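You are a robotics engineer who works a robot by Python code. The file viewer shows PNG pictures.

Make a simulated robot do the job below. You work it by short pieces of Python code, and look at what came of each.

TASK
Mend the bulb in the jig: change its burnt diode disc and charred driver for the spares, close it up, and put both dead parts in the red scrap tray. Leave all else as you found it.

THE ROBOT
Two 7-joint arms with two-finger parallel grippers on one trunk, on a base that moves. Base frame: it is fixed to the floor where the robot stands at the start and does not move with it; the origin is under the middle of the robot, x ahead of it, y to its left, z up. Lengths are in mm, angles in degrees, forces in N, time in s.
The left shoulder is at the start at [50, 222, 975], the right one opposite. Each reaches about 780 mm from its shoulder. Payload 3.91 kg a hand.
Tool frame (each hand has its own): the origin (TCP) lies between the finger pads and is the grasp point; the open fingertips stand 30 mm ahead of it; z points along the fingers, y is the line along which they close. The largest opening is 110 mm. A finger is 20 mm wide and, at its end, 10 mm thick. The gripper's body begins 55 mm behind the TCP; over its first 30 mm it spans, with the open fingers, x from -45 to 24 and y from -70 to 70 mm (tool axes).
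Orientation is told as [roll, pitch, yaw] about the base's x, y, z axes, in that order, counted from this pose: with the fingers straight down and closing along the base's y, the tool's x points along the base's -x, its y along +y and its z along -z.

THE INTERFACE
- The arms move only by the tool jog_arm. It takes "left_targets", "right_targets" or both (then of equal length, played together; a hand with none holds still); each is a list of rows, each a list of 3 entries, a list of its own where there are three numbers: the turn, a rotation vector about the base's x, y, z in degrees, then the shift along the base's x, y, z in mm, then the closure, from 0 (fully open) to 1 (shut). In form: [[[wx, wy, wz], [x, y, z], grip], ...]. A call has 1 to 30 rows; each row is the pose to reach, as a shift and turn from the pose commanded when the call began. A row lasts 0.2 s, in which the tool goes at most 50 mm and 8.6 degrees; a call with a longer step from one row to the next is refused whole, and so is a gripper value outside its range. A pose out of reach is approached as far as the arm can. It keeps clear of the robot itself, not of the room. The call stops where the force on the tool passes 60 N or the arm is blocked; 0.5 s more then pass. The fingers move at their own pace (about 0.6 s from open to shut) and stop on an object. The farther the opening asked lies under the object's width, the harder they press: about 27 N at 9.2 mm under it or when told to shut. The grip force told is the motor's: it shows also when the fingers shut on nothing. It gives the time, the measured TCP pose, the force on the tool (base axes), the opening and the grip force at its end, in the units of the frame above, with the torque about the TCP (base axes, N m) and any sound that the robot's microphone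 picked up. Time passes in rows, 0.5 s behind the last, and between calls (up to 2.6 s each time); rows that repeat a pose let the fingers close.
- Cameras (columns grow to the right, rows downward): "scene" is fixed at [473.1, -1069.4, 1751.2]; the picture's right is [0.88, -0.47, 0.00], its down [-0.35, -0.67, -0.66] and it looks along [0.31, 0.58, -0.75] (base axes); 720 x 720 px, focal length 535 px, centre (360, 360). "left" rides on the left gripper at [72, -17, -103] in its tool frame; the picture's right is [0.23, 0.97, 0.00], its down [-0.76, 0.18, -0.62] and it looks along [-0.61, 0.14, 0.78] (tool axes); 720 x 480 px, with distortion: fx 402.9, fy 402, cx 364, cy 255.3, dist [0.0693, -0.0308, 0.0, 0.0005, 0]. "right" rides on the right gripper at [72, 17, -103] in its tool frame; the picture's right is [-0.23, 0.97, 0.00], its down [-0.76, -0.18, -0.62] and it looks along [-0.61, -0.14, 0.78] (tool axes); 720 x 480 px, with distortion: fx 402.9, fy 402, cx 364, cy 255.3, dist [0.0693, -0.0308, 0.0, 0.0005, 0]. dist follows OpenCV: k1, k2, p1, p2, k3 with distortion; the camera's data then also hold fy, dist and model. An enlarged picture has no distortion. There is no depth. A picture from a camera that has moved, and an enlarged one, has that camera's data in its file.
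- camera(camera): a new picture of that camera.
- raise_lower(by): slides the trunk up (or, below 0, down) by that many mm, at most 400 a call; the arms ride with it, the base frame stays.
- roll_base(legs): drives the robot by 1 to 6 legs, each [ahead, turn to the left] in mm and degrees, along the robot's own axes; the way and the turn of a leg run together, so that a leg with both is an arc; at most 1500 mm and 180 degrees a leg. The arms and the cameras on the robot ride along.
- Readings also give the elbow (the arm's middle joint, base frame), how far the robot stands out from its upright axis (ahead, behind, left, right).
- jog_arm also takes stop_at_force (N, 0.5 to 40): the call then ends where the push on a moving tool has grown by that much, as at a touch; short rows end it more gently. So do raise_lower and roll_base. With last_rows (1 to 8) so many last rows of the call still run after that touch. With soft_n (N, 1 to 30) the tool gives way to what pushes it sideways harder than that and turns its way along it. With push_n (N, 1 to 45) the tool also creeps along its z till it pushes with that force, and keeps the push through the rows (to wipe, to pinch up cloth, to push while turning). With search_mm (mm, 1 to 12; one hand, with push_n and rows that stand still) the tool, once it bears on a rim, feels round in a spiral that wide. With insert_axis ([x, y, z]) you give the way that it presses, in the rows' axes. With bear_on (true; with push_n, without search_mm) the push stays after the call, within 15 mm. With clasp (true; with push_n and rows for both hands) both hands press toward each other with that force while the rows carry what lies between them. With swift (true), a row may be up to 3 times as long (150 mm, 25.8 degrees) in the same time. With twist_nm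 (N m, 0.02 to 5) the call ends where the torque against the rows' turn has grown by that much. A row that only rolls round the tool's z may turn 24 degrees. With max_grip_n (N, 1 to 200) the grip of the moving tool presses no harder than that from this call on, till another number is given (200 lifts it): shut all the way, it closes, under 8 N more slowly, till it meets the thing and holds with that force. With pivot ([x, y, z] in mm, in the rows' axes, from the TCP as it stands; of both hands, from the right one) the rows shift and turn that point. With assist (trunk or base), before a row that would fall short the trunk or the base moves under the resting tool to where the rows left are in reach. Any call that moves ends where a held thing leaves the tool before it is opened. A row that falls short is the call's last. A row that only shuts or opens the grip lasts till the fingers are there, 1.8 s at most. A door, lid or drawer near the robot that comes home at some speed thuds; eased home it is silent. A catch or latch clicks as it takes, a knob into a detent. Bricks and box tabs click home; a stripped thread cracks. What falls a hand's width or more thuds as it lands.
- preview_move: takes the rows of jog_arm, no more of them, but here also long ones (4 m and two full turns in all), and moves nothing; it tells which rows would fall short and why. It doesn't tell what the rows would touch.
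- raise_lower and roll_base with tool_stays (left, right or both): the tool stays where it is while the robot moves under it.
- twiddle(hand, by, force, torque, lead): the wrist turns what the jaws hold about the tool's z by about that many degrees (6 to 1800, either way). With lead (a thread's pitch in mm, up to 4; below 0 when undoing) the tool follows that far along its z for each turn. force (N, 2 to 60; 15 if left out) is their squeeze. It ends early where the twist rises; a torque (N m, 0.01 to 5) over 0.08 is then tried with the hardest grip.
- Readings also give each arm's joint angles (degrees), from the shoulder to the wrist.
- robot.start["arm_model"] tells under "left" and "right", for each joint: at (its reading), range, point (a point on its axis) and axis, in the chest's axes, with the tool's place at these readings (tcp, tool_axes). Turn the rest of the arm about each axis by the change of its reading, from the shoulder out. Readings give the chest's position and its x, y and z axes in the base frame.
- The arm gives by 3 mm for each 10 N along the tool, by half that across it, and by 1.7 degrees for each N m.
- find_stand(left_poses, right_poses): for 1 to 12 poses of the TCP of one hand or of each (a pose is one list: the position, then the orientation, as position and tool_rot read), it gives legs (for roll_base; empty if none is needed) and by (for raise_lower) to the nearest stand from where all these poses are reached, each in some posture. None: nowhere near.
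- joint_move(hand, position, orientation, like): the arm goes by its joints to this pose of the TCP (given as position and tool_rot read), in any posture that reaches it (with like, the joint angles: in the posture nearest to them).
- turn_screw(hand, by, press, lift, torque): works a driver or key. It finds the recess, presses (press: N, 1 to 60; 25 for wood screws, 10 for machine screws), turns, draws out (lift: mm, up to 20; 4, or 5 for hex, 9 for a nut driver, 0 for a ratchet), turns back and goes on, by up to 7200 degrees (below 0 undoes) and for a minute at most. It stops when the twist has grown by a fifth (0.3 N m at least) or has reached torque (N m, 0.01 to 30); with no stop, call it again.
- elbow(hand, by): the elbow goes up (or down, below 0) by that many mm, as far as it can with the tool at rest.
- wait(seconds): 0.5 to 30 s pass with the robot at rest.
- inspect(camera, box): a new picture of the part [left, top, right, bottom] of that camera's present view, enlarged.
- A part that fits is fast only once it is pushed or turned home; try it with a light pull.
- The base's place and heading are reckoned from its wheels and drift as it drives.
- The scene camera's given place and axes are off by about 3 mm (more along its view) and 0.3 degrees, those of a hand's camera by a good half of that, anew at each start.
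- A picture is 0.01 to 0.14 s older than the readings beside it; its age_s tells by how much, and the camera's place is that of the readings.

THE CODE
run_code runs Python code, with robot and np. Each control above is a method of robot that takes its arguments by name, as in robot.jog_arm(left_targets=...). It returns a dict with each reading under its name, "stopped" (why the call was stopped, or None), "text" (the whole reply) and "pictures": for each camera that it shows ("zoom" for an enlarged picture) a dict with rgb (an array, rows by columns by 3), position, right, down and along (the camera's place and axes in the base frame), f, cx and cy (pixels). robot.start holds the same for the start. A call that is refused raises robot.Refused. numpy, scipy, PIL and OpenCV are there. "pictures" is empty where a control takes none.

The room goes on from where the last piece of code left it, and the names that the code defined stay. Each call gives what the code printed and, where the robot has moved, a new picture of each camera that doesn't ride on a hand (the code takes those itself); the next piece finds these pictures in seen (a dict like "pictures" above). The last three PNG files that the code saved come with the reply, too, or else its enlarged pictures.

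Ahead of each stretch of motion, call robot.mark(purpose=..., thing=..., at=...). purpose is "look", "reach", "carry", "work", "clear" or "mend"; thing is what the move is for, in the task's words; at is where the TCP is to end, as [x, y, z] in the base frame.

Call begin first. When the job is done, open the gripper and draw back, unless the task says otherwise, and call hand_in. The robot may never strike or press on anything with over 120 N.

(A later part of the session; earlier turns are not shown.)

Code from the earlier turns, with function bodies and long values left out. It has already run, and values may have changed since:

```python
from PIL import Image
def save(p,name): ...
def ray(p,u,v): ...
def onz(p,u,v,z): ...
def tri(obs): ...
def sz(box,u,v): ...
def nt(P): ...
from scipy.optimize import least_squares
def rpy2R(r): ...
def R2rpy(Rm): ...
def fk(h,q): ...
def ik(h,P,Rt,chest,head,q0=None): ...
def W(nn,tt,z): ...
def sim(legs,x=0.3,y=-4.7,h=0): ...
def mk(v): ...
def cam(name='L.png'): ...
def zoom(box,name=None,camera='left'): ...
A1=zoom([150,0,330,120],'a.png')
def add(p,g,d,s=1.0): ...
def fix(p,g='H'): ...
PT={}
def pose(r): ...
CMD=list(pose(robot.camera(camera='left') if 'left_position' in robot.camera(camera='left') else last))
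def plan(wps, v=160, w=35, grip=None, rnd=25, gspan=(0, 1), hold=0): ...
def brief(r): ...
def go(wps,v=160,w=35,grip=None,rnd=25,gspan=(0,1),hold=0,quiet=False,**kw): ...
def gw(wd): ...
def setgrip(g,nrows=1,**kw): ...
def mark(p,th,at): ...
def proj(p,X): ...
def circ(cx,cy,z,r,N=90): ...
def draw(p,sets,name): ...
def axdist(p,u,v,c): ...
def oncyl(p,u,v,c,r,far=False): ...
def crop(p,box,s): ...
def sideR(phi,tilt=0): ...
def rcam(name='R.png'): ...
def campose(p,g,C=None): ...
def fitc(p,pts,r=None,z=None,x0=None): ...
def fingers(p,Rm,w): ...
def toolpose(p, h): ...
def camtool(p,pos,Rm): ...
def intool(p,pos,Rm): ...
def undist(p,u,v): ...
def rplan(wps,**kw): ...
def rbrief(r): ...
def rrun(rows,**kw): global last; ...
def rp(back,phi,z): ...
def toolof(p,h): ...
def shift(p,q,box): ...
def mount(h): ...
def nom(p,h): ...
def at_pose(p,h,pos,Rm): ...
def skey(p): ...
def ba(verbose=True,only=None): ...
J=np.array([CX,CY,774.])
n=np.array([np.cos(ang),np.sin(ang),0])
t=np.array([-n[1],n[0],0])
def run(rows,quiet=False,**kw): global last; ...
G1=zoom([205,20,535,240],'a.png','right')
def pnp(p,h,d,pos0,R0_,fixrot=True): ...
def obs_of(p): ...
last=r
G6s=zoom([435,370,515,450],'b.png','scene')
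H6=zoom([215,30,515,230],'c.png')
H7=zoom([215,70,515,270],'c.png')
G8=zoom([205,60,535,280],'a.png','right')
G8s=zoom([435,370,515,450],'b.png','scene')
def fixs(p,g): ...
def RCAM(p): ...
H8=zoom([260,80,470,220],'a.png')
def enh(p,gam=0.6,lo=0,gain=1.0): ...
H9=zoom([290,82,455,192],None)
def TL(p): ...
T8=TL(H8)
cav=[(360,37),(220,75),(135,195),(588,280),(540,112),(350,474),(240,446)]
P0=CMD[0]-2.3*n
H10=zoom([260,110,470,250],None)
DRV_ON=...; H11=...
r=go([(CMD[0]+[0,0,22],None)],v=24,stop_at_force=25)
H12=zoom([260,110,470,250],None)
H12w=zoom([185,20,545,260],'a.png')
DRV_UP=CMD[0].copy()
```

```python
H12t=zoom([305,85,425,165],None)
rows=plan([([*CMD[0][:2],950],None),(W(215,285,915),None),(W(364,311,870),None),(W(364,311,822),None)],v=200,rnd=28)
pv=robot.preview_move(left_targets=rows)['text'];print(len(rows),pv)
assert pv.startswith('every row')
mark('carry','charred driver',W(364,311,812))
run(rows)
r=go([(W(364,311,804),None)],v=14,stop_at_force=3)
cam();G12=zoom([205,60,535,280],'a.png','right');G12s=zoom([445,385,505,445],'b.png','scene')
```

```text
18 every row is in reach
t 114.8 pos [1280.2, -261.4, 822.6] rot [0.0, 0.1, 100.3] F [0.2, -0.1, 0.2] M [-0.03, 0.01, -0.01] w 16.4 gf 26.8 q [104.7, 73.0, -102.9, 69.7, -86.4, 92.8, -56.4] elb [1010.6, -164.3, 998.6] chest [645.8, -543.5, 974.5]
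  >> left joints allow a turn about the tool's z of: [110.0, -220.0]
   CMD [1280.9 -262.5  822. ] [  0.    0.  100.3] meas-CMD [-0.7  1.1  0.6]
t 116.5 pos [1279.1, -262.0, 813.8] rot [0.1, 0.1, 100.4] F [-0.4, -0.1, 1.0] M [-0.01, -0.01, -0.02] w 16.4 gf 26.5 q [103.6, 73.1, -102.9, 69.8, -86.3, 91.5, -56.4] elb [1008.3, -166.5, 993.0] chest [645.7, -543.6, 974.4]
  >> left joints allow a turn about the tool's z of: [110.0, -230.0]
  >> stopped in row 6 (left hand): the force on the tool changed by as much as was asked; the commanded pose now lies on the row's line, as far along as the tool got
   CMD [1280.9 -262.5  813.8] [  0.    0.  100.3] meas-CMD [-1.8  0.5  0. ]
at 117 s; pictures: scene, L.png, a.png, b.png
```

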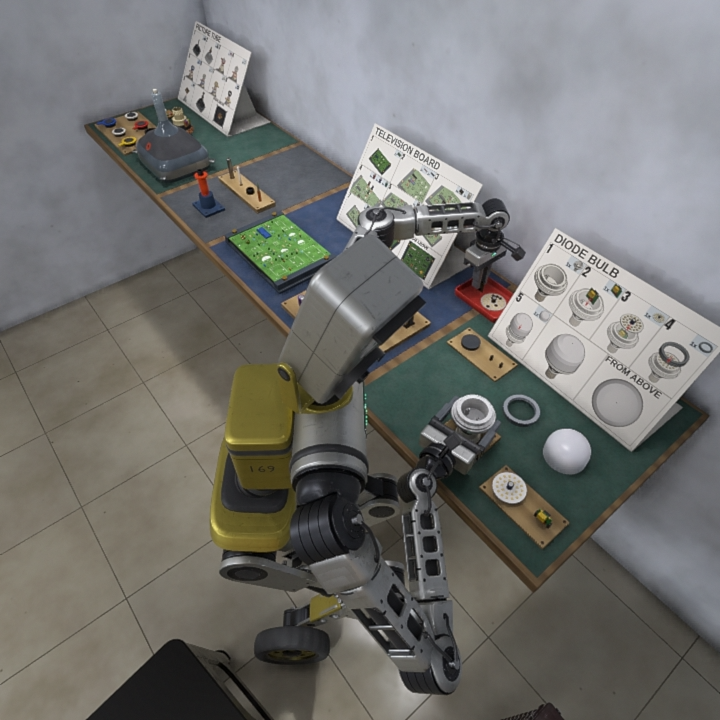

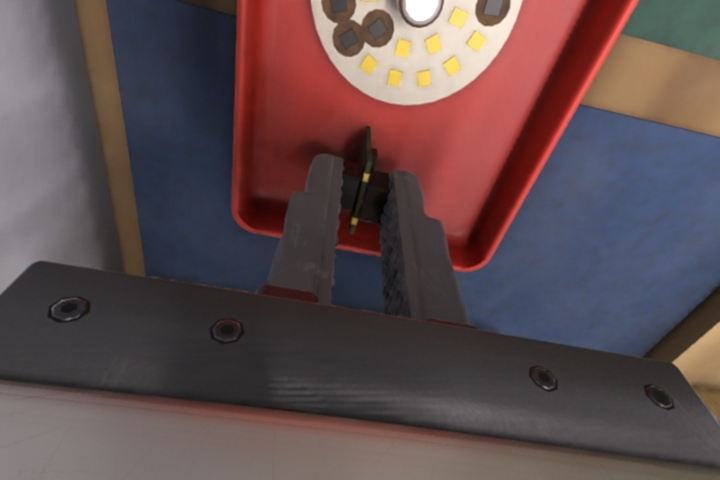

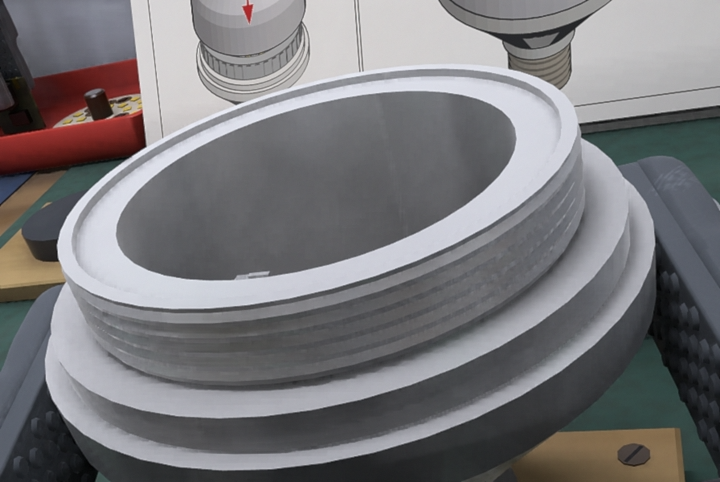

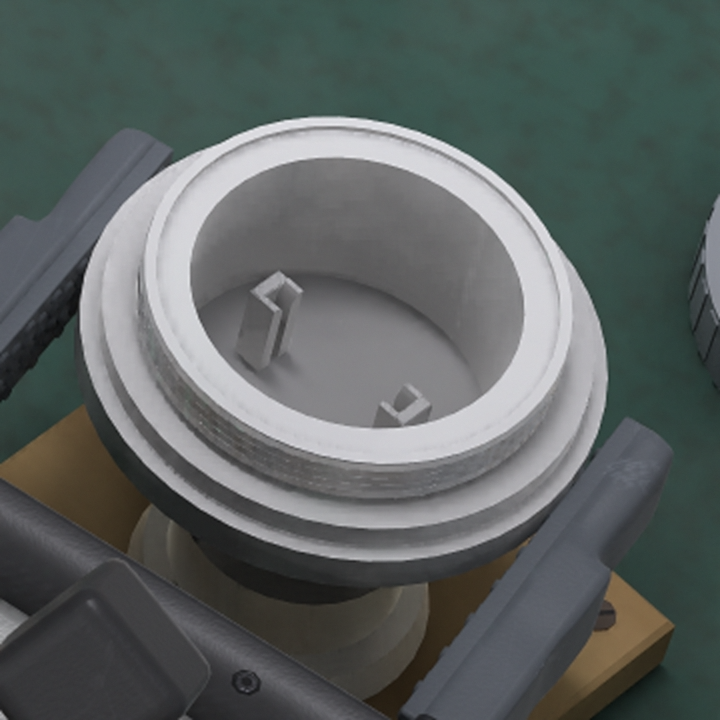

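```python
a1=fixs(A1,'H');e1=onz(a1,181,267,801);e2=onz(a1,306,197,801);SD=(e1+e2)/2-1.6*n;print(e1,e2,nt(SD))
mark('clear','charred driver',W(364,311,870))
setgrip(gw(44),quiet=True)
rows=plan([(W(364,311,885),None),(W(215,295,935),None),(W(40,-110,935),None),([*SD[:2],900],None),([*SD[:2],852],None)],v=220,rnd=45,grip=gw(30),gspan=(0.3,1))
pv=robot.preview_move(left_targets=rows)['text'];print(len(rows),pv)
assert pv.startswith('every row')
mark('reach','spare driver',[*SD[:2],820])
run(rows)
L13=cam();H13=zoom([260,80,470,220],'a.png');zoom([440,255,530,345],'b.png','scene');
```

```text
[ 990.1580462  -873.40969475  801.        ] [ 983.84747005 -840.87558241  801.        ] [ -33. -222.  801.]
22 every row is in reach
t 122.0 pos [985.1, -857.8, 851.4] rot [0.2, 0.0, 100.5] F [0.9, -0.3, -0.2] M [0.03, 0.02, -0.02] w 30.6 gf 0.1 q [104.3, -12.3, -97.3, 58.6, -72.4, 88.6, 17.0] elb [1000.5, -568.1, 1042.8] chest [645.8, -543.5, 974.5]
  >> left joints allow a turn about the tool's z of: [190.0, -160.0]
   CMD [ 985.4 -857.4  852. ] [  0.    0.  100.3] meas-CMD [-0.3 -0.4 -0.6]
at 122 s; pictures: scene, L.png, a.png, b.png
```

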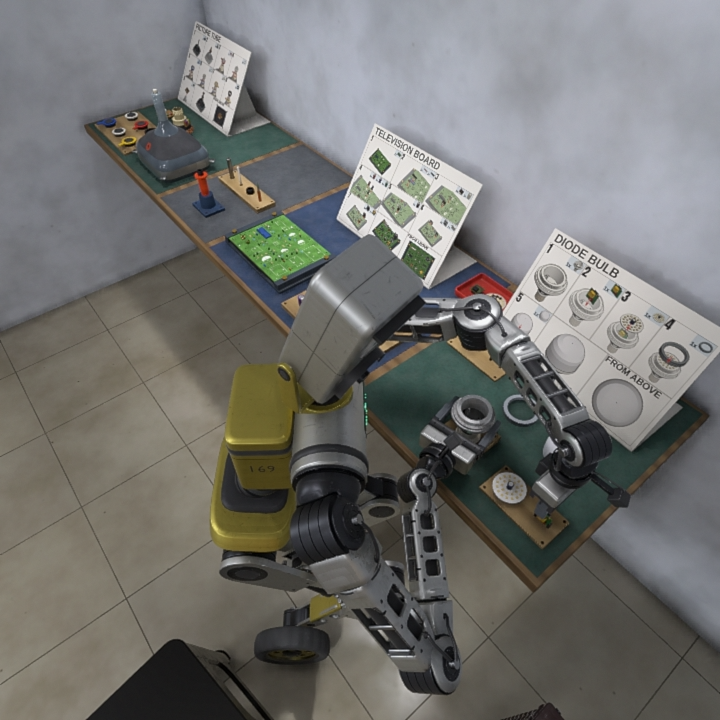

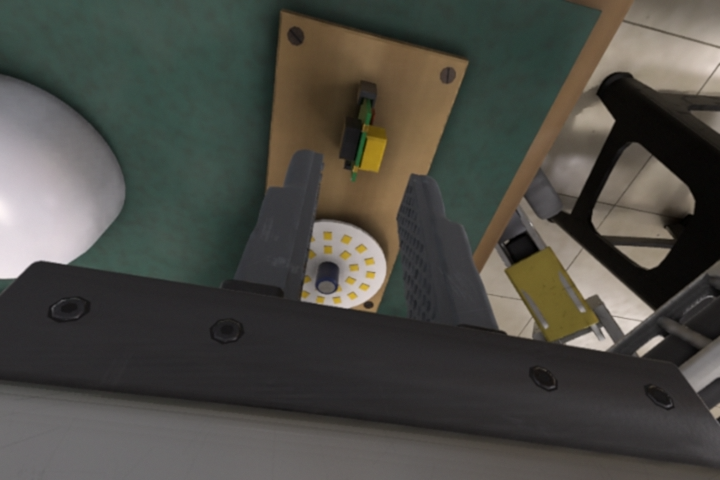

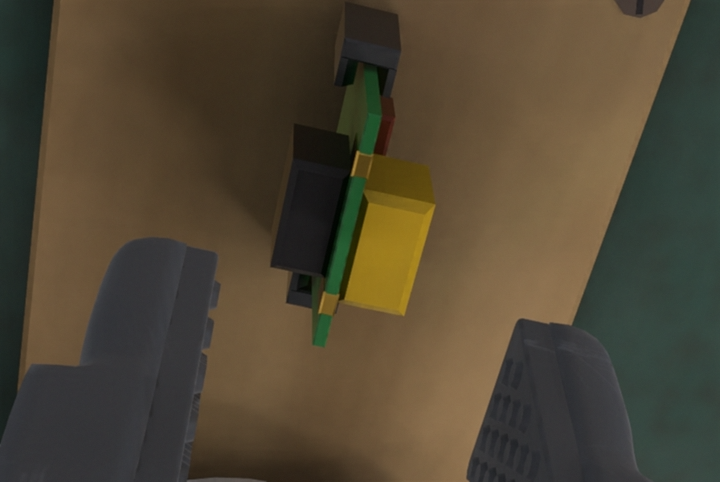

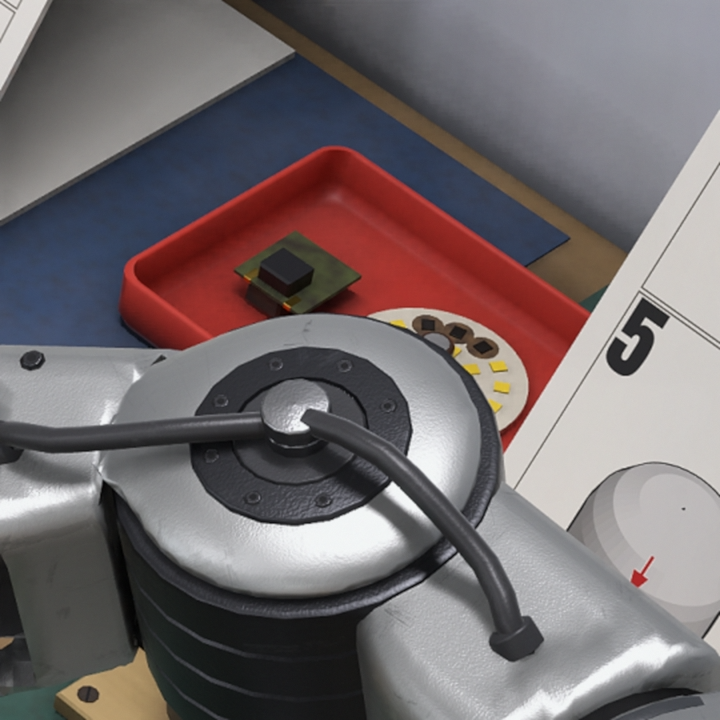

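```python
H14=zoom([260,0,470,140],'a.png');H15=zoom([280,215,430,315],'b.png');SZ2=zoom([490,470,570,550],'c.png','scene')
T13=TL(H13)
for z in (50,52,54):
    print(z,[onz(T13,*q,z)[:2].round(1).tolist() for q in [(368,113),(382,115),(312,344),(324,346)]],[onz(T13,*q,z+1)[:2].round(1).tolist() for q in [(293,160),(271,266),(435,204),(404,316)]])
h13=at_pose(H13,'left',CMD[0],pose(last)[1])
print(tri([(h13,375,114),(a1,181,267)]),tri([(h13,318,345),(a1,306,197)]),tri([(h13,435,204),(a1,192,203)]),tri([(h13,404,316),(a1,250,170)]))
```

```text
50 [[19.7, -2.7], [19.8, -1.2], [-9.4, -2.8], [-9.3, -1.3]] [[12.3, -9.6], [-0.9, -9.6], [10.9, 7.3], [-3.6, 7.4]]
52 [[19.0, -2.5], [19.2, -1.0], [-10.4, -2.6], [-10.3, -1.1]] [[11.5, -9.5], [-1.8, -9.5], [10.1, 7.6], [-4.6, 7.7]]
54 [[18.3, -2.4], [18.5, -0.8], [-11.5, -2.5], [-11.4, -0.9]] [[10.7, -9.5], [-2.8, -9.4], [9.4, 7.9], [-5.6, 8.0]]
(array([ 990.376722  , -875.02108131,  797.54887192]), [0.33, 0.33]) (array([ 984.40929497, -843.56242073,  793.67381204]), [0.45, 0.45]) (array([ 979.30093467, -867.37239233,  795.56229371]), [0.53, 0.53]) (array([ 976.41742098, -852.38497282,  795.18400829]), [0.54, 0.54])
at 122 s; pictures: a.png, b.png, c.png
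```

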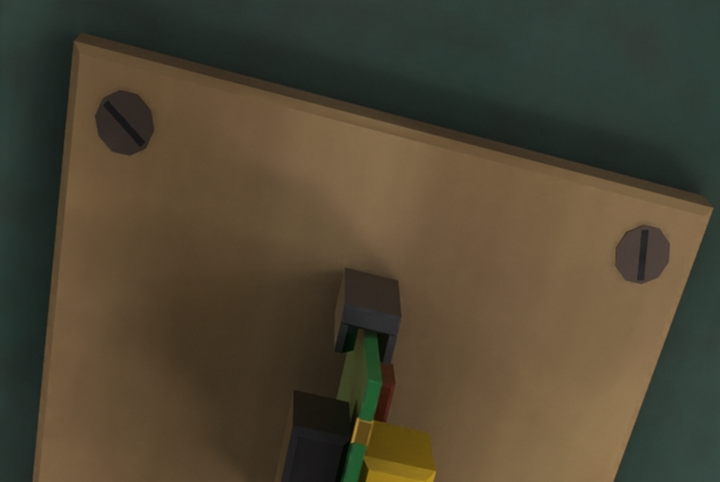

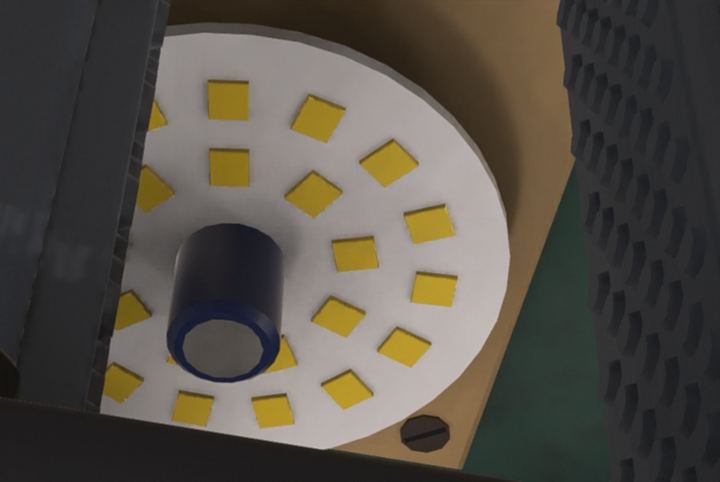

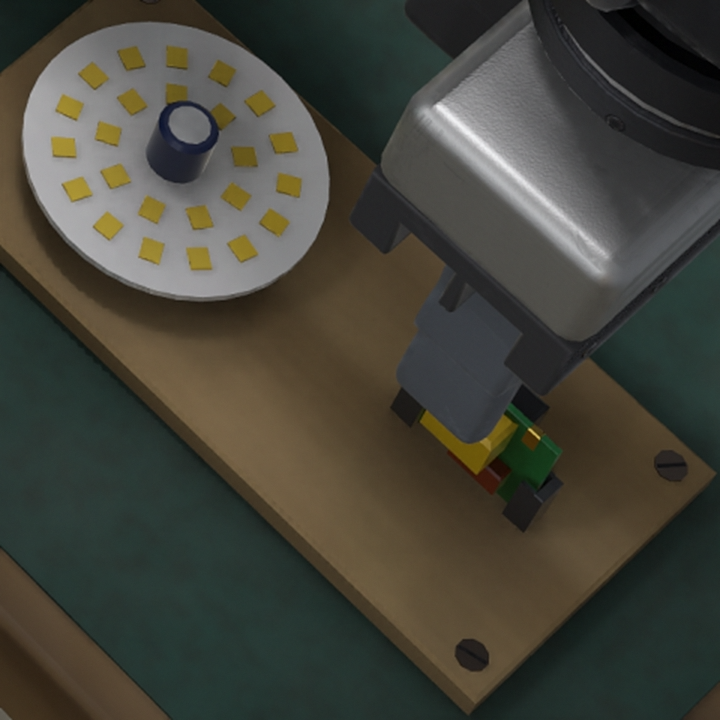

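```python
add(H14,'H',dict(S_fr=(125,123),S_nr=(642,254)),2);add(H15,'H',dict(knob=(223,348),S_nl=(425,433)),2);add(SZ2,'S',dict(S_fr=(671,466),S_nr=(472,655),knob=(189,124.5),S_d=(559,452)),2)
add(H13,'H',dict(S_d=(375,114)),2);add(A1,'H',dict(S_d=(181,267)),2)
ba(only=('S_','knob','o_k'))
print(pnp(H14,'left',obs_of(H14),CMD[0],pose(last)[1]),CMD[0])
P0=CMD[0]-3.15*t+1.05*n
go([([*P0[:2],838],None),([*P0[:2],817],None)],v=50,rnd=4,grip=gw(26))
H16=zoom([260,110,470,250],'a.png')
r=setgrip(1.0)
H17=zoom([260,110,470,250],'b.png')
```

```text
rms 0.37 {'S': [1.98, -12.29, -4.22, -0.15, 0.2, -0.38], 'H': [0.6, -0.15, 1.16, -0.1, 0.03, 0.03], 'H1': [2.11, -2.1, -0.4], 'H3': [2.23, -2.78, -0.38], 'R': [-1.26, 0.34, -1.93, -0.03, -0.02, 0.07]} sdH [0.31 0.3  0.42 0.09 0.09 0.09] sdR [0.4  0.41 0.37 0.14 0.12 0.1 ]
[[0.1, -0.2, -0.2], [0.9, 0.7, -0.0], [-0.3, -0.2, -0.1], [0.2, -1.1, -1.2], [-0.6, 0.1, -0.1], [-0.1, 0.3, 0.3], [-0.1, -0.1, 0.6], [-0.3, -0.5, 0.1], [0.4, 0.5, -0.1], [-0.1, 0.2, -0.4], [-0.2, 0.4, 1.0]]
S_fl [1000.3 -738.1  768.7] [0.4 0.4 0.8]
S_nl [ 935.7 -749.8  767.8] [0.5 0.6 1. ]
S_fr [1026.3 -881.6  767.9] [0.6 0.6 1.1]
S_nr [ 961.6 -893.2  767.5] [0.6 0.6 1. ]
knob [ 973.3 -777.7  793.7] [0.4 0.4 0.8]
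o_k [ 978.2 -633.7  881. ] [0.3 0.3 0.5]
S_d [ 990.9 -874.7  798.1] [0.5 0.6 1. ]
(array([ 986.2 , -856.92,  852.02]), np.float64(0.7)) [ 985.42829301 -857.42734825  852.        ]
t 123.7 pos [988.0, -859.0, 816.3] rot [0.4, -0.2, 100.3] F [-0.3, 0.3, 0.7] M [0.02, 0.03, 0.04] w 25.4 gf 0.0 q [100.7, -12.7, -99.7, 58.8, -74.5, 85.3, 17.1] elb [1004.6, -571.5, 1023.1] chest [645.8, -543.5, 974.5]
  >> left joints allow a turn about the tool's z of: [190.0, -160.0]
   CMD [ 987.  -860.3  817. ] [  0.    0.  100.3] meas-CMD [ 1.   1.3 -0.7]
t 124.3 pos [988.1, -858.9, 816.3] rot [0.2, -0.1, 100.4] F [0.5, -1.2, 1.2] M [0.01, 0.02, -0.01] w 16.5 gf 26.9 q [100.7, -12.7, -99.7, 58.8, -74.5, 85.3, 17.1] elb [1004.6, -571.5, 1023.1] chest [645.8, -543.5, 974.5]
  >> left_mean force: [-0.02, -0.11, 0.05]
  >> right_mean force: [-0.03, -0.55, 0.09]
  >> left joints allow a turn about the tool's z of: [190.0, -160.0]
   CMD [ 987.  -860.3  817. ] [  0.    0.  100.3] meas-CMD [ 1.1  1.4 -0.7]
at 124 s; pictures: scene, a.png, b.png
```

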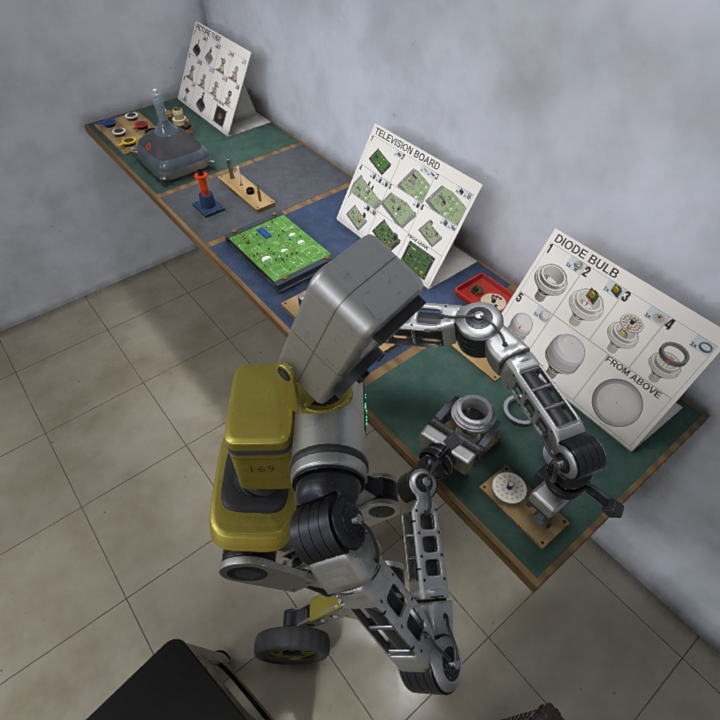

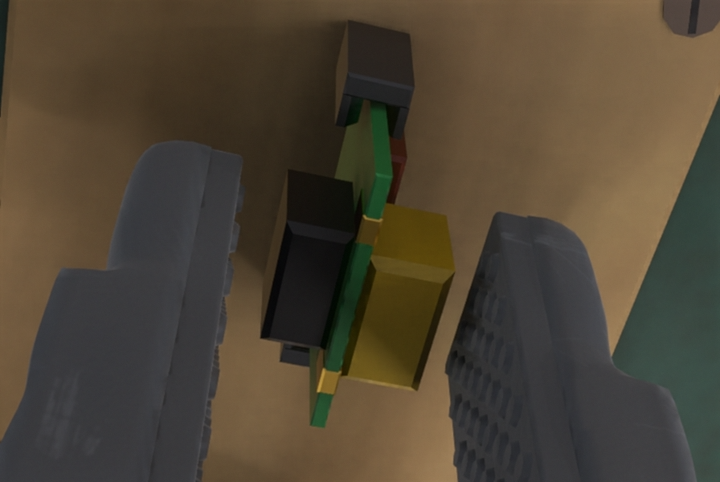

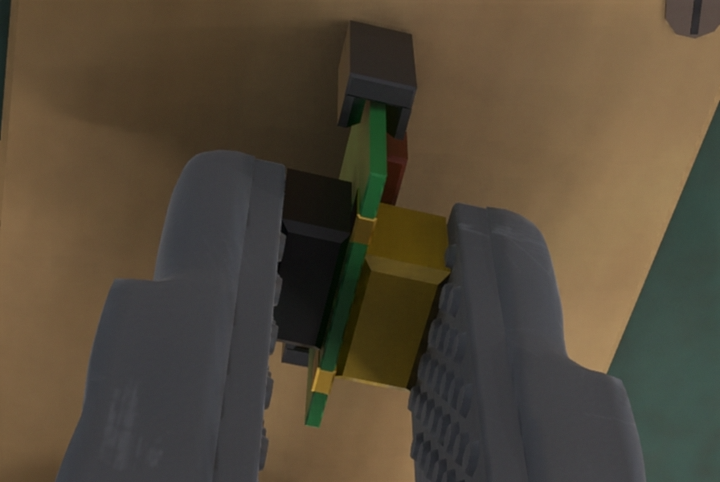

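```python
mark('carry','spare driver',DRV_ON)
r=go([(CMD[0]+[0,0,16],None)],v=24,stop_at_force=15,quiet=True);assert not r['stopped']
rows=plan([([*CMD[0][:2],880],None),(W(-22,-150,945),None),([*DRV_UP[:2],950],None),(DRV_UP,None)],v=150,rnd=25,hold=1)
pv=robot.preview_move(left_targets=rows)['text'];print(len(rows),pv)
assert pv.startswith('every row')
run(rows)
H18=zoom([260,110,470,250],None);save(enh(H18,0.7,5,1.8),'a.png');H18t=zoom([305,85,425,165],None);H18w=zoom([185,20,545,260],None)
Image.fromarray(np.hstack([enh(p,0.7,5,1.8)['rgb'][:,160:560] for p in (H12t,H18t)])).save('b.png')
print(shift(H12w,H18w,[120,20,580,170]))
```

```text
16 every row is in reach
t 129.1 pos [976.3, -632.6, 901.7] rot [0.2, -0.1, 100.4] F [0.5, 0.1, 0.3] M [0.04, 0.02, 0.03] w 16.5 gf 26.7 q [114.8, 30.5, -92.7, 116.0, -66.3, 89.6, 32.2] elb [1066.0, -359.0, 1083.5] chest [644.7, -545.0, 974.5]
  >> left joints allow a turn about the tool's z of: [210.0, -180.0]
   CMD [ 975.9 -633.9  902. ] [  0.    0.  100.3] meas-CMD [ 0.4  1.3 -0.3]
[-1.5765793  1.6462024]
at 129 s; pictures: scene, a.png, b.png
```

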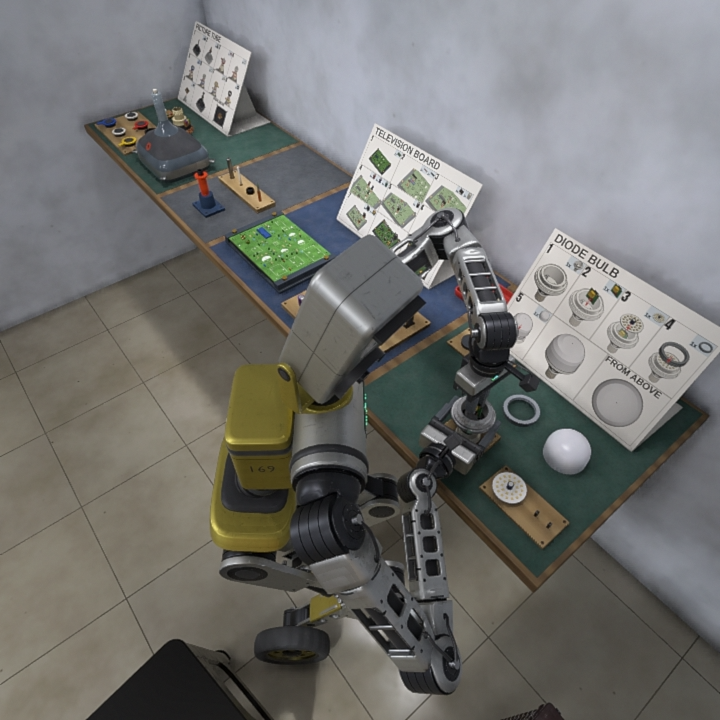

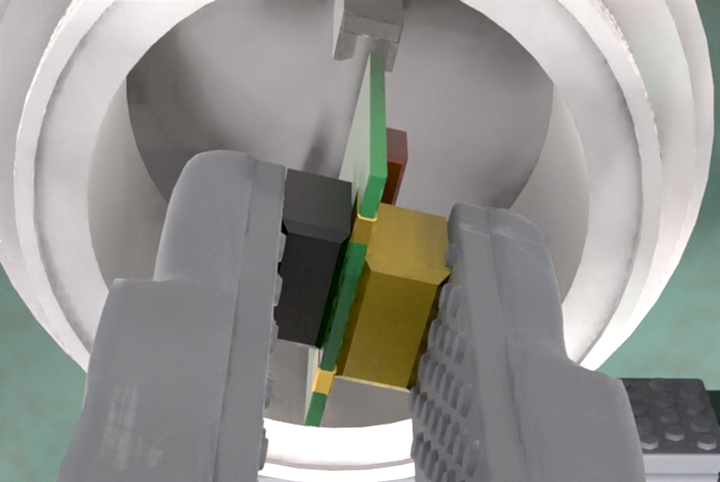

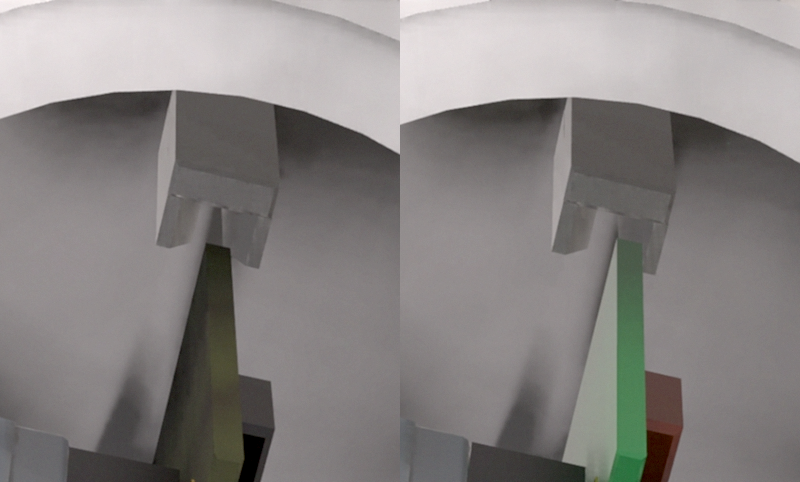

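```python
P0=CMD[0]+0.75*n+0.6*t
mark('work','spare driver',[*P0[:2],879])
r=go([([*P0[:2],898],None),([*P0[:2],875],None)],v=14,rnd=1,stop_at_force=6);rbrief(r)
H19=zoom([260,110,470,250],None);save(enh(H19,0.7,5,1.8),'a.png');G19=zoom([205,0,535,220],'c.png','right')
print(shift(H11,H19,[20,0,330,140]))
```

```text
t 132.4 pos [976.0, -633.1, 878.9] rot [0.2, -0.1, 100.2] F [-1.2, 0.0, 0.3] M [0.02, 0.01, -0.02] w 16.5 gf 27.5 q [112.4, 30.8, -94.5, 117.7, -69.5, 87.4, 33.0] elb [1069.5, -359.8, 1073.9] chest [644.8, -545.0, 974.5]
  >> left joints allow a turn about the tool's z of: [210.0, -180.0]
  >> stopped in row 13 (left hand): the force on the tool changed by as much as was asked; the commanded pose now lies on the row's line, as far along as the tool got
   CMD [ 976.6 -633.2  878.9] [  0.    0.  100.3] meas-CMD [-0.6  0.1  0. ]
  RIGHT pos [966.8, -638.6, 837.7] axes z [0.921 0.389 0.002] y [ 0.389 -0.921 -0.001] F [0.0, -0.7, 0.0] M [-0.02, 0.0, 0.0] w 87.9 gf 27.1 q [36.2, 31.7, -78.4, 137.2, -28.3, -46.1, -114.6] elb [665.2, -962.0, 766.3]
[ 3.27721    -0.44308436]
at 132 s; pictures: scene, a.png, c.png
```

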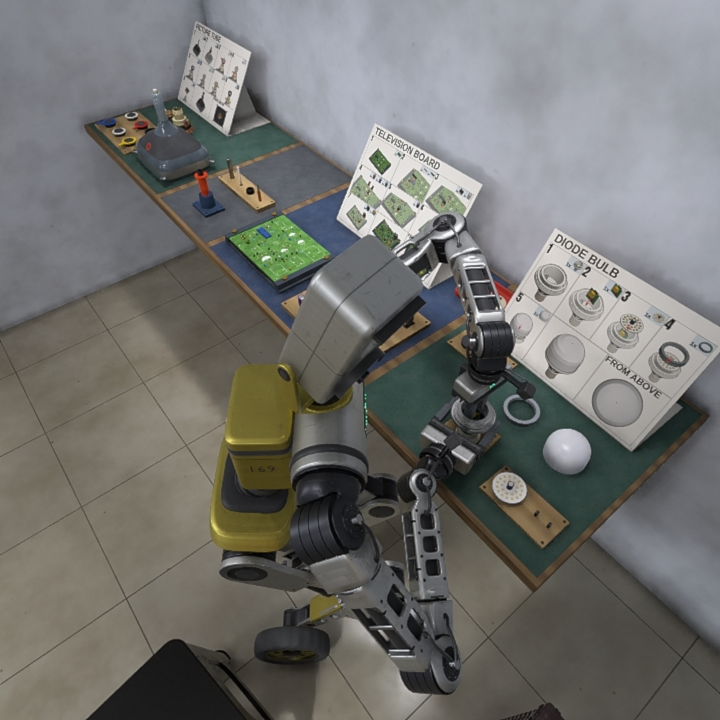

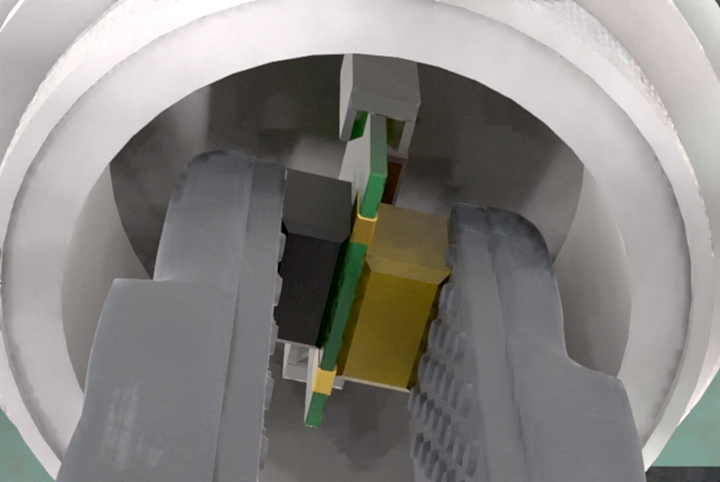

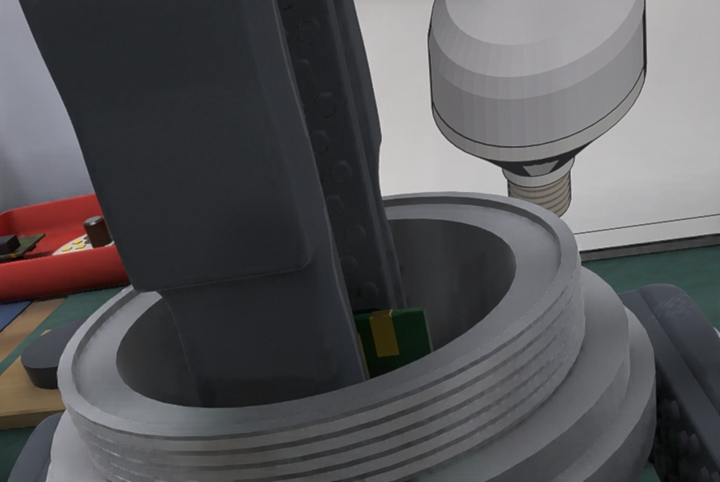

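```python
s2=fix(SZ2,'S');k=PT['knob']
outs=[(284,143),(289,186),(274,223),(243,249),(200,258),(152,251),(108,226),(77,189),(64,147),(69,107),(94,76),(132,58),(177,57),(222,72),(260,103)]
ins=[(245,156),(236,196),(199,217),(152,209),(116,176),(108,133),(132,101)]
def pat(p,outs,ins,z):
    O=np.array([onz(p,*q,z)[:2] for q in outs]);c=O.mean(0)
    print(c.round(1),np.sort(np.degrees(np.arctan2(*(O-c).T[::-1]))).round(0),np.sort([np.degrees(np.arctan2(*(onz(p,*q,z)[:2]-c)[::-1])) for q in ins]).round(0))
pat(s2,outs,ins,k[2]-14)
pat(fix(G6s,'S'),[(251,322),(266,290),(299,268),(341,258),(385,264),(426,284),(455,315),(470,352),(465,386),(441,416),(403,434),(357,436),(312,422),(275,395),(255,359)],[(322,386),(369,401),(409,389),(428,357),(414,320),(331,295),(297,318),(295,355)],867)
mark('clear','spare driver',[*CMD[0][:2],915])
setgrip(gw(24),quiet=True)
K=np.array([972.6,-778.3])
rows=plan([([*CMD[0][:2],935],None),([*K,925],[0,0,114]),([*K,836],[0,0,115])],v=140,rnd=22,grip=gw(30),gspan=(0.25,1))
pv=robot.preview_move(left_targets=rows)['text'];print(len(rows),pv)
assert pv.startswith('every row')
mark('reach','spare diode disc',[*K,812])
run(rows)
H20=zoom([215,30,515,230],'a.png');G20=zoom([205,60,535,280],'b.png','right');zoom([445,385,505,445],'c.png','scene');
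```

```text
[ 973.6 -777.9] [-165. -141. -117.  -93.  -70.  -46.  -21.    3.   27.   51.   75.   99.
  123.  147.  171.] [-149. -109.  -69.  -29.   91.  130.  171.]
[ 978.2 -633.8] [-176. -152. -128. -104.  -80.  -55.  -32.   -8.   16.   40.   64.   88.
  112.  136.  160.] [-161. -119.  -80.  -40.    0.   79.  121.  161.]
13 every row is in reach
t 135.8 pos [972.8, -776.7, 835.5] rot [0.3, 0.1, 114.7] F [-0.2, -0.4, 0.8] M [0.02, 0.0, 0.02] w 30.8 gf 0.1 q [107.3, 3.7, -100.3, 87.8, -72.1, 81.6, 42.9] elb [1047.1, -500.7, 1058.1] chest [645.1, -545.2, 975.2]
  >> left joints allow a turn about the tool's z of: [210.0, -160.0]
   CMD [ 972.6 -778.3  836. ] [  0.   0. 115.] meas-CMD [ 0.2  1.6 -0.5]
at 136 s; pictures: scene, a.png, b.png, c.png
```

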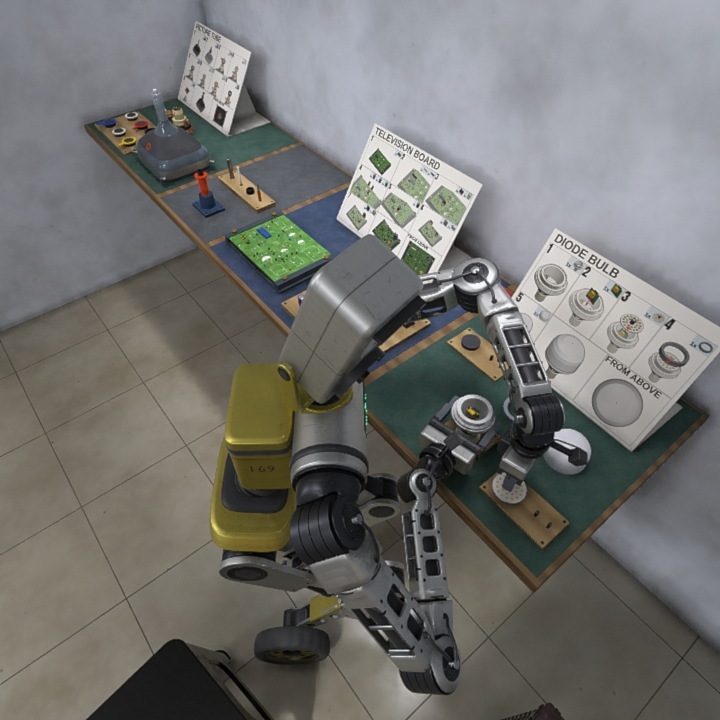

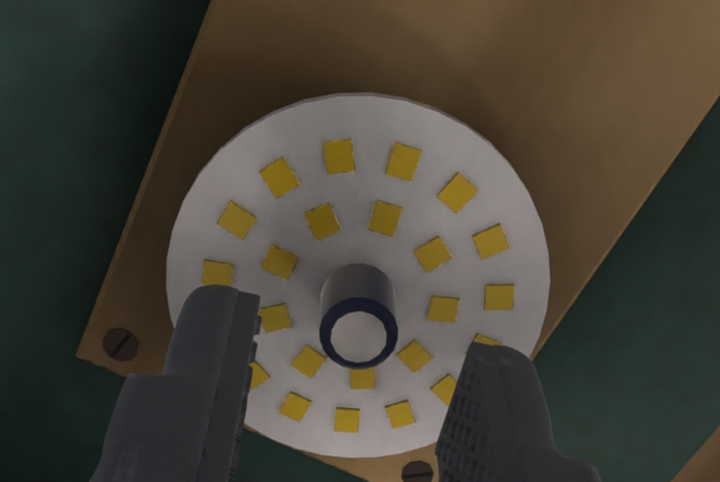

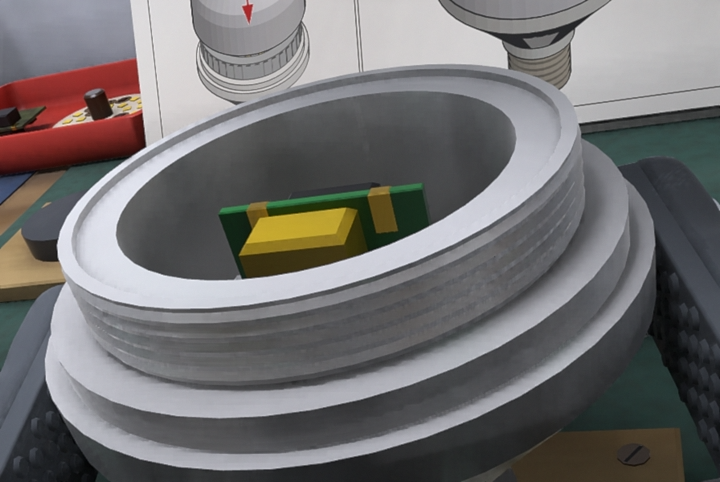

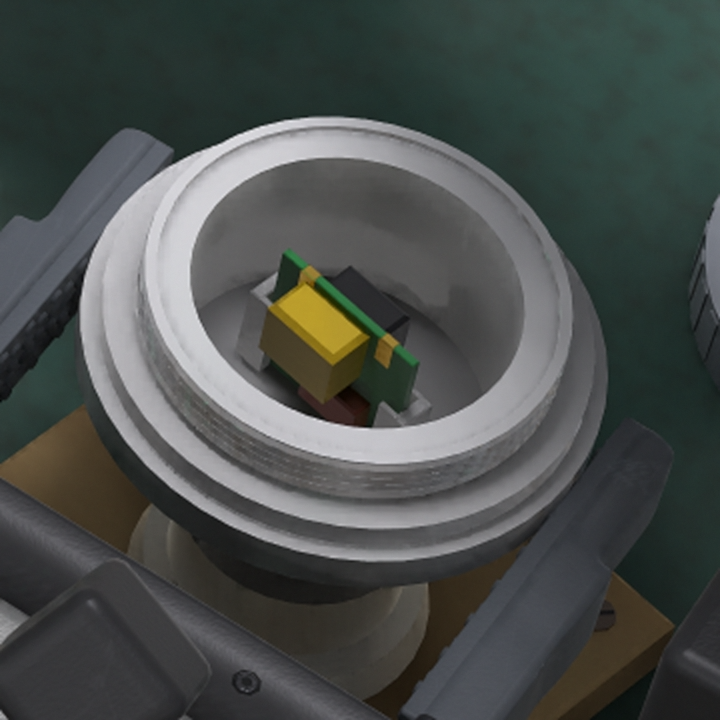

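```python
T20=TL(H20)
ed=[(166,275),(185,195),(250,125),(355,96),(460,124),(528,200),(550,275),(535,350),(400,455),(330,455),(260,430)]
print(fitc(T20,ed,z=56.8,x0=[0,0,33]),onz(T20,359,336,42.3))
print('old',fitc(TL(H7),[(138,250),(160,170),(230,90),(350,57),(470,88),(545,170),(567,245),(555,330),(345,441)],z=33,x0=[0,0,33]),onz(TL(H7),352,324,18.5))
print(pnp(H20,'left',dict(knob=(359,336),S_fl=(120,344),S_nl=(417,473)),CMD[0],pose(last)[1]))
kk=onz(T20,359,336,42.3);P0=CMD[0]+CMD[1]@np.array([kk[0],kk[1],0])
r=go([([*P0[:2],812.3],None)],v=25,stop_at_force=5)
assert not r['stopped']
r=setgrip(1.0)
H21=zoom([215,70,515,270],'a.png')
```

```text
(array([-0.15,  0.65, 33.25]), np.float64(0.51)) [ 0.12530762  0.78007275 42.3       ]
old (array([-1.32,  0.29, 33.23]), np.float64(0.84)) [-1.11889778 -0.02230525 18.5       ]
(array([ 974.03, -776.95,  835.92]), np.float64(1.0))
t 137.7 pos [972.0, -778.2, 811.6] rot [0.4, 0.2, 114.7] F [-1.5, 0.7, -0.4] M [-0.01, 0.0, 0.0] w 30.8 gf 0.1 q [105.1, 3.4, -102.1, 88.4, -74.2, 79.2, 43.7] elb [1044.9, -503.9, 1048.9] chest [645.1, -545.2, 975.2]
  >> left joints allow a turn about the tool's z of: [210.0, -160.0]
   CMD [ 971.9 -778.7  812.3] [  0.   0. 115.] meas-CMD [ 0.1  0.5 -0.7]
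t 138.3 pos [971.8, -778.1, 811.3] rot [0.4, 0.2, 114.7] F [-0.4, -0.2, 0.4] M [0.0, -0.03, 0.02] w 11.7 gf 27.1 q [105.1, 3.4, -102.1, 88.4, -74.3, 79.2, 43.7] elb [1044.9, -503.9, 1048.9] chest [645.1, -545.2, 975.2]
  >> left_mean force: [-0.26, -0.16, 0.25]
  >> right_mean force: [-0.03, -0.22, 0.25]
  >> left joints allow a turn about the tool's z of: [210.0, -160.0]
   CMD [ 971.9 -778.7  812.3] [  0.   0. 115.] meas-CMD [-0.1  0.6 -1. ]
at 138 s; pictures: scene, a.png
```

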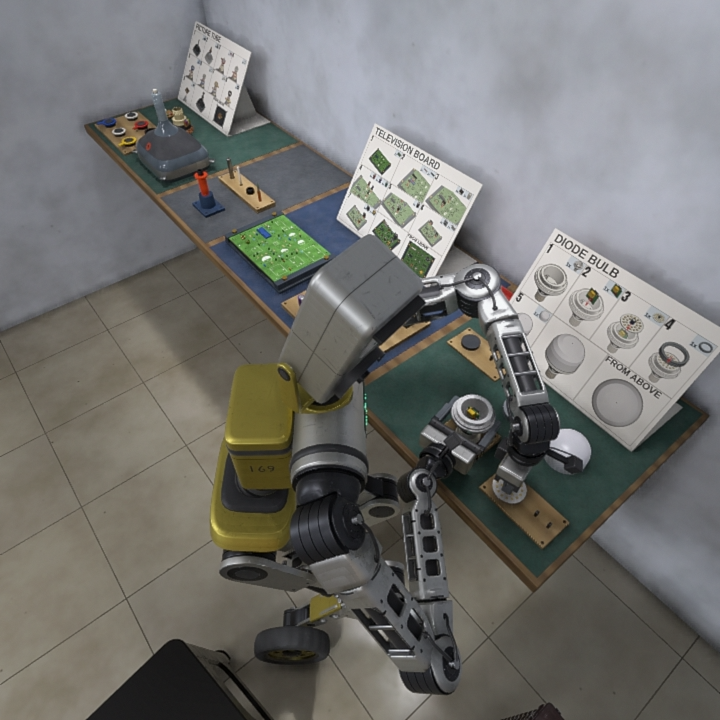

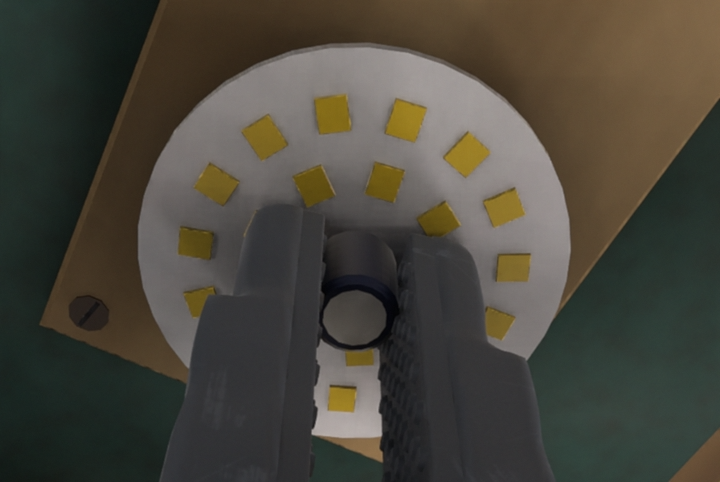

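```python
AC=np.array([976.6,-635.0])
rows=plan([([*CMD[0][:2],880],None),([CMD[0][0]+3,CMD[0][1]+25,940],[0,0,135]),([*AC,940],[0,0,222]),([*AC,908],[0,0,224.5])],v=130,w=40,rnd=22,hold=1)
pv=robot.preview_move(left_targets=rows)['text'];print(len(rows),pv)
assert pv.startswith('every row')
mark('carry','spare diode disc',[*AC,899])
run(rows)
H22=zoom([185,20,545,260],'a.png');G22=zoom([205,20,535,240],'b.png','right')
```

```text
21 every row is in reach
t 142.8 pos [976.3, -634.5, 907.5] rot [0.4, 0.2, -135.8] F [-0.3, -0.2, 0.3] M [-0.02, -0.02, 0.01] w 11.7 gf 27.2 q [133.3, 27.0, -111.6, 115.7, -55.1, 75.7, 148.0] elb [1022.5, -356.0, 1158.9] chest [645.1, -545.1, 975.4]
  >> left joints allow a turn about the tool's z of: [330.0, -60.0]
   CMD [ 976.6 -635.   908. ] [   0.     0.  -135.5] meas-CMD [-0.3  0.5 -0.5]
at 143 s; pictures: scene, a.png, b.png
```

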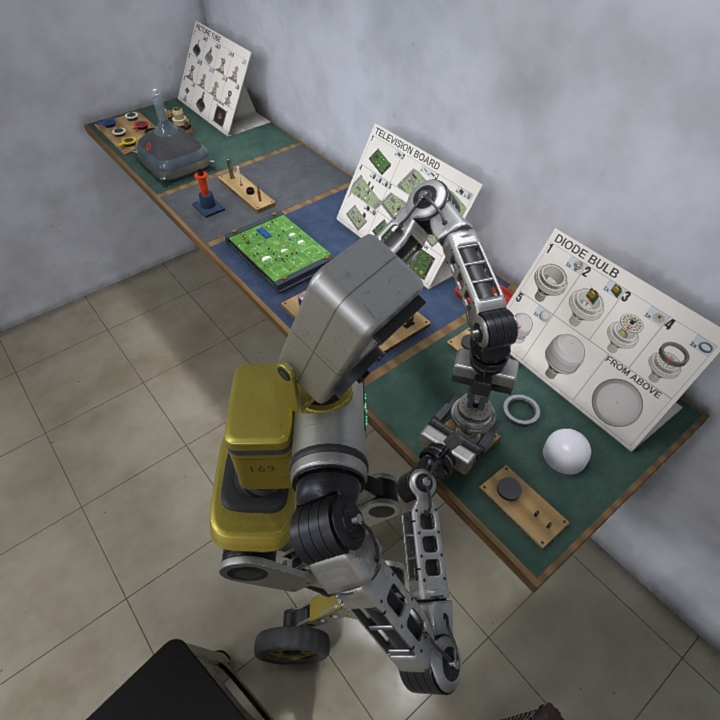

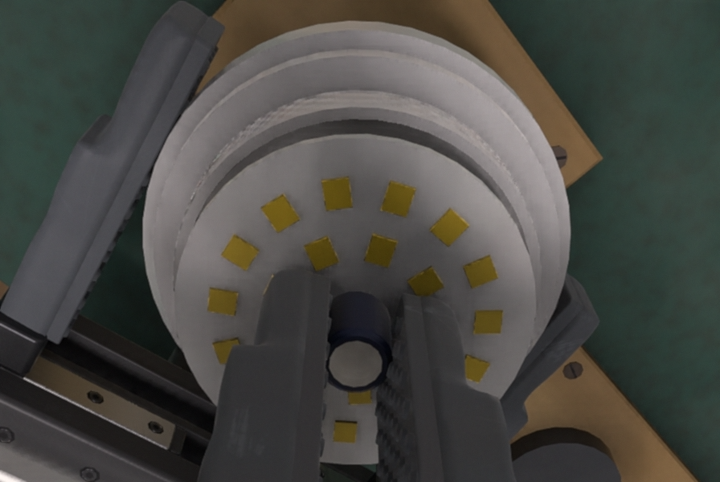

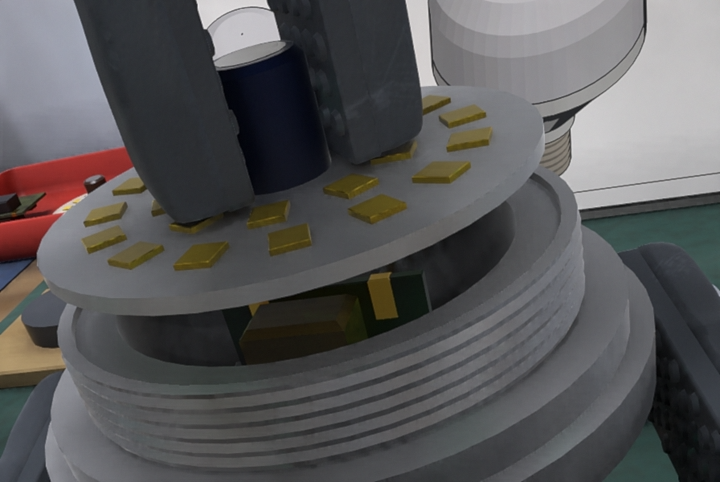

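```python
from scipy.ndimage import map_coordinates,gaussian_filter
def edgefit(p,c,z,r,angs,span=2.5,ch=0,sign=-1):
    g=gaussian_filter(p['rgb'][:,:,ch].astype(float),0.8);P=[]
    for a_ in np.radians(angs):
        rs=np.linspace(r-span,r+span,101);X=np.c_[c[0]+rs*np.cos(a_),c[1]+rs*np.sin(a_),np.full(101,z)];uv=proj(p,X)
        if uv.min()<1 or uv[:,0].max()>g.shape[1]-2 or uv[:,1].max()>g.shape[0]-2: continue
        d=sign*np.gradient(gaussian_filter(map_coordinates(g,[uv[:,1],uv[:,0]],order=1),2));i=np.argmax(d[3:-3])+3;P.append(X[i,:2])
    P=np.array(P);s=least_squares(lambda x: np.linalg.norm(P-x[:2],axis=1)-x[2],[*c[:2],r],loss='soft_l1',f_scale=0.1)
    s2=least_squares(lambda x: np.linalg.norm(P-x[:2],axis=1)-r,[*c[:2]],loss='soft_l1',f_scale=0.1)
    return s.x.round(2),s2.x.round(2),len(P),np.median(np.abs(s.fun)).round(2)
an=np.arange(-75,48,3)
print('rim now',edgefit(TL(H22),[0,0],908-841.3,45,an),'rim H7',edgefit(TL(H7),[-1,0],899.5-841.3,45,an),'rim H6',edgefit(TL(H6),[-2,0],922-841.3,45,an), 'H6 knob',onz(TL(H6),354,352.5,41))
print('knob now',onz(TL(H22),356,364,18.5), 'disc',edgefit(TL(H21),[0,0],33,33.2,np.r_[np.arange(-120,-85,3),np.arange(65,115,3)]))
print(onz(RCAM(G22),252,55,889.5),onz(RCAM(G1),278,135.5,881))
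draw(RCAM(G22),[circ(978.2,-633.6,866.6+8.5,33.2,60)],'a.png')
```

```text
rim now (array([-0.3 ,  0.25, 44.38]), array([-0.99,  0.41]), 37, np.float64(0.07)) rim H7 (array([-5.78,  0.57, 47.02]), array([-2.74, -0.17]), 11, np.float64(0.03)) rim H6 (array([-2.77,  0.08, 44.6 ]), array([-3.27,  0.19]), 25, np.float64(0.1)) H6 knob [-2.29499114  0.50925226 41.        ]
knob now [-1.41657147e-02  1.90504466e-01  1.85000000e+01] disc (array([-1.20e-01, -3.00e-02,  3.33e+01]), array([-0.26, -0.01]), 29, np.float64(0.04))
[ 981.91112827 -630.83545183  889.5       ] [ 977.3097037  -634.14730776  881.        ]
at 143 s; pictures: a.png
```

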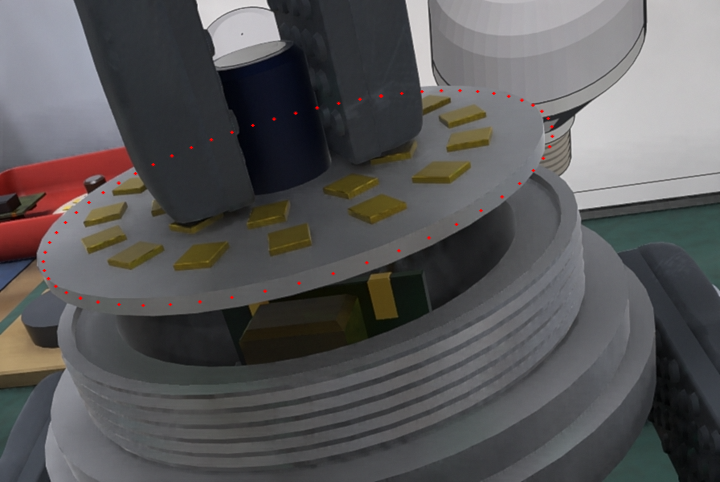

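```python
AC=AC+[0.4,-0.4]
r=go([([*AC,904],None),([*AC,894],None)],v=12,rnd=1,stop_at_force=6);rbrief(r)
H23=zoom([215,70,515,270],'a.png');G23=zoom([205,60,535,280],'b.png','right')
```

```text
t 145.1 pos [978.0, -634.3, 897.5] rot [0.4, 0.2, -135.8] F [1.0, -0.4, 0.5] M [0.04, 0.03, -0.01] w 11.7 gf 26.7 q [132.4, 26.7, -112.3, 116.3, -56.3, 74.5, 148.4] elb [1027.8, -359.4, 1154.6] chest [645.1, -545.1, 975.4]
  >> left joints allow a turn about the tool's z of: [330.0, -60.0]
  >> stopped in row 9 (left hand): the force on the tool changed by as much as was asked; the commanded pose now lies on the row's line, as far along as the tool got
   CMD [ 977.  -635.4  897.5] [   0.     0.  -135.5] meas-CMD [1.  1.1 0. ]
  RIGHT pos [966.8, -638.6, 837.7] axes z [0.921 0.389 0.   ] y [ 0.389 -0.921 -0.   ] F [0.7, -0.1, -0.1] M [-0.03, -0.03, 0.03] w 87.9 gf 26.8 q [36.0, 31.8, -78.5, 137.1, -28.5, -45.9, -114.6] elb [665.3, -963.4, 764.3]
at 145 s; pictures: scene, a.png, b.png
```

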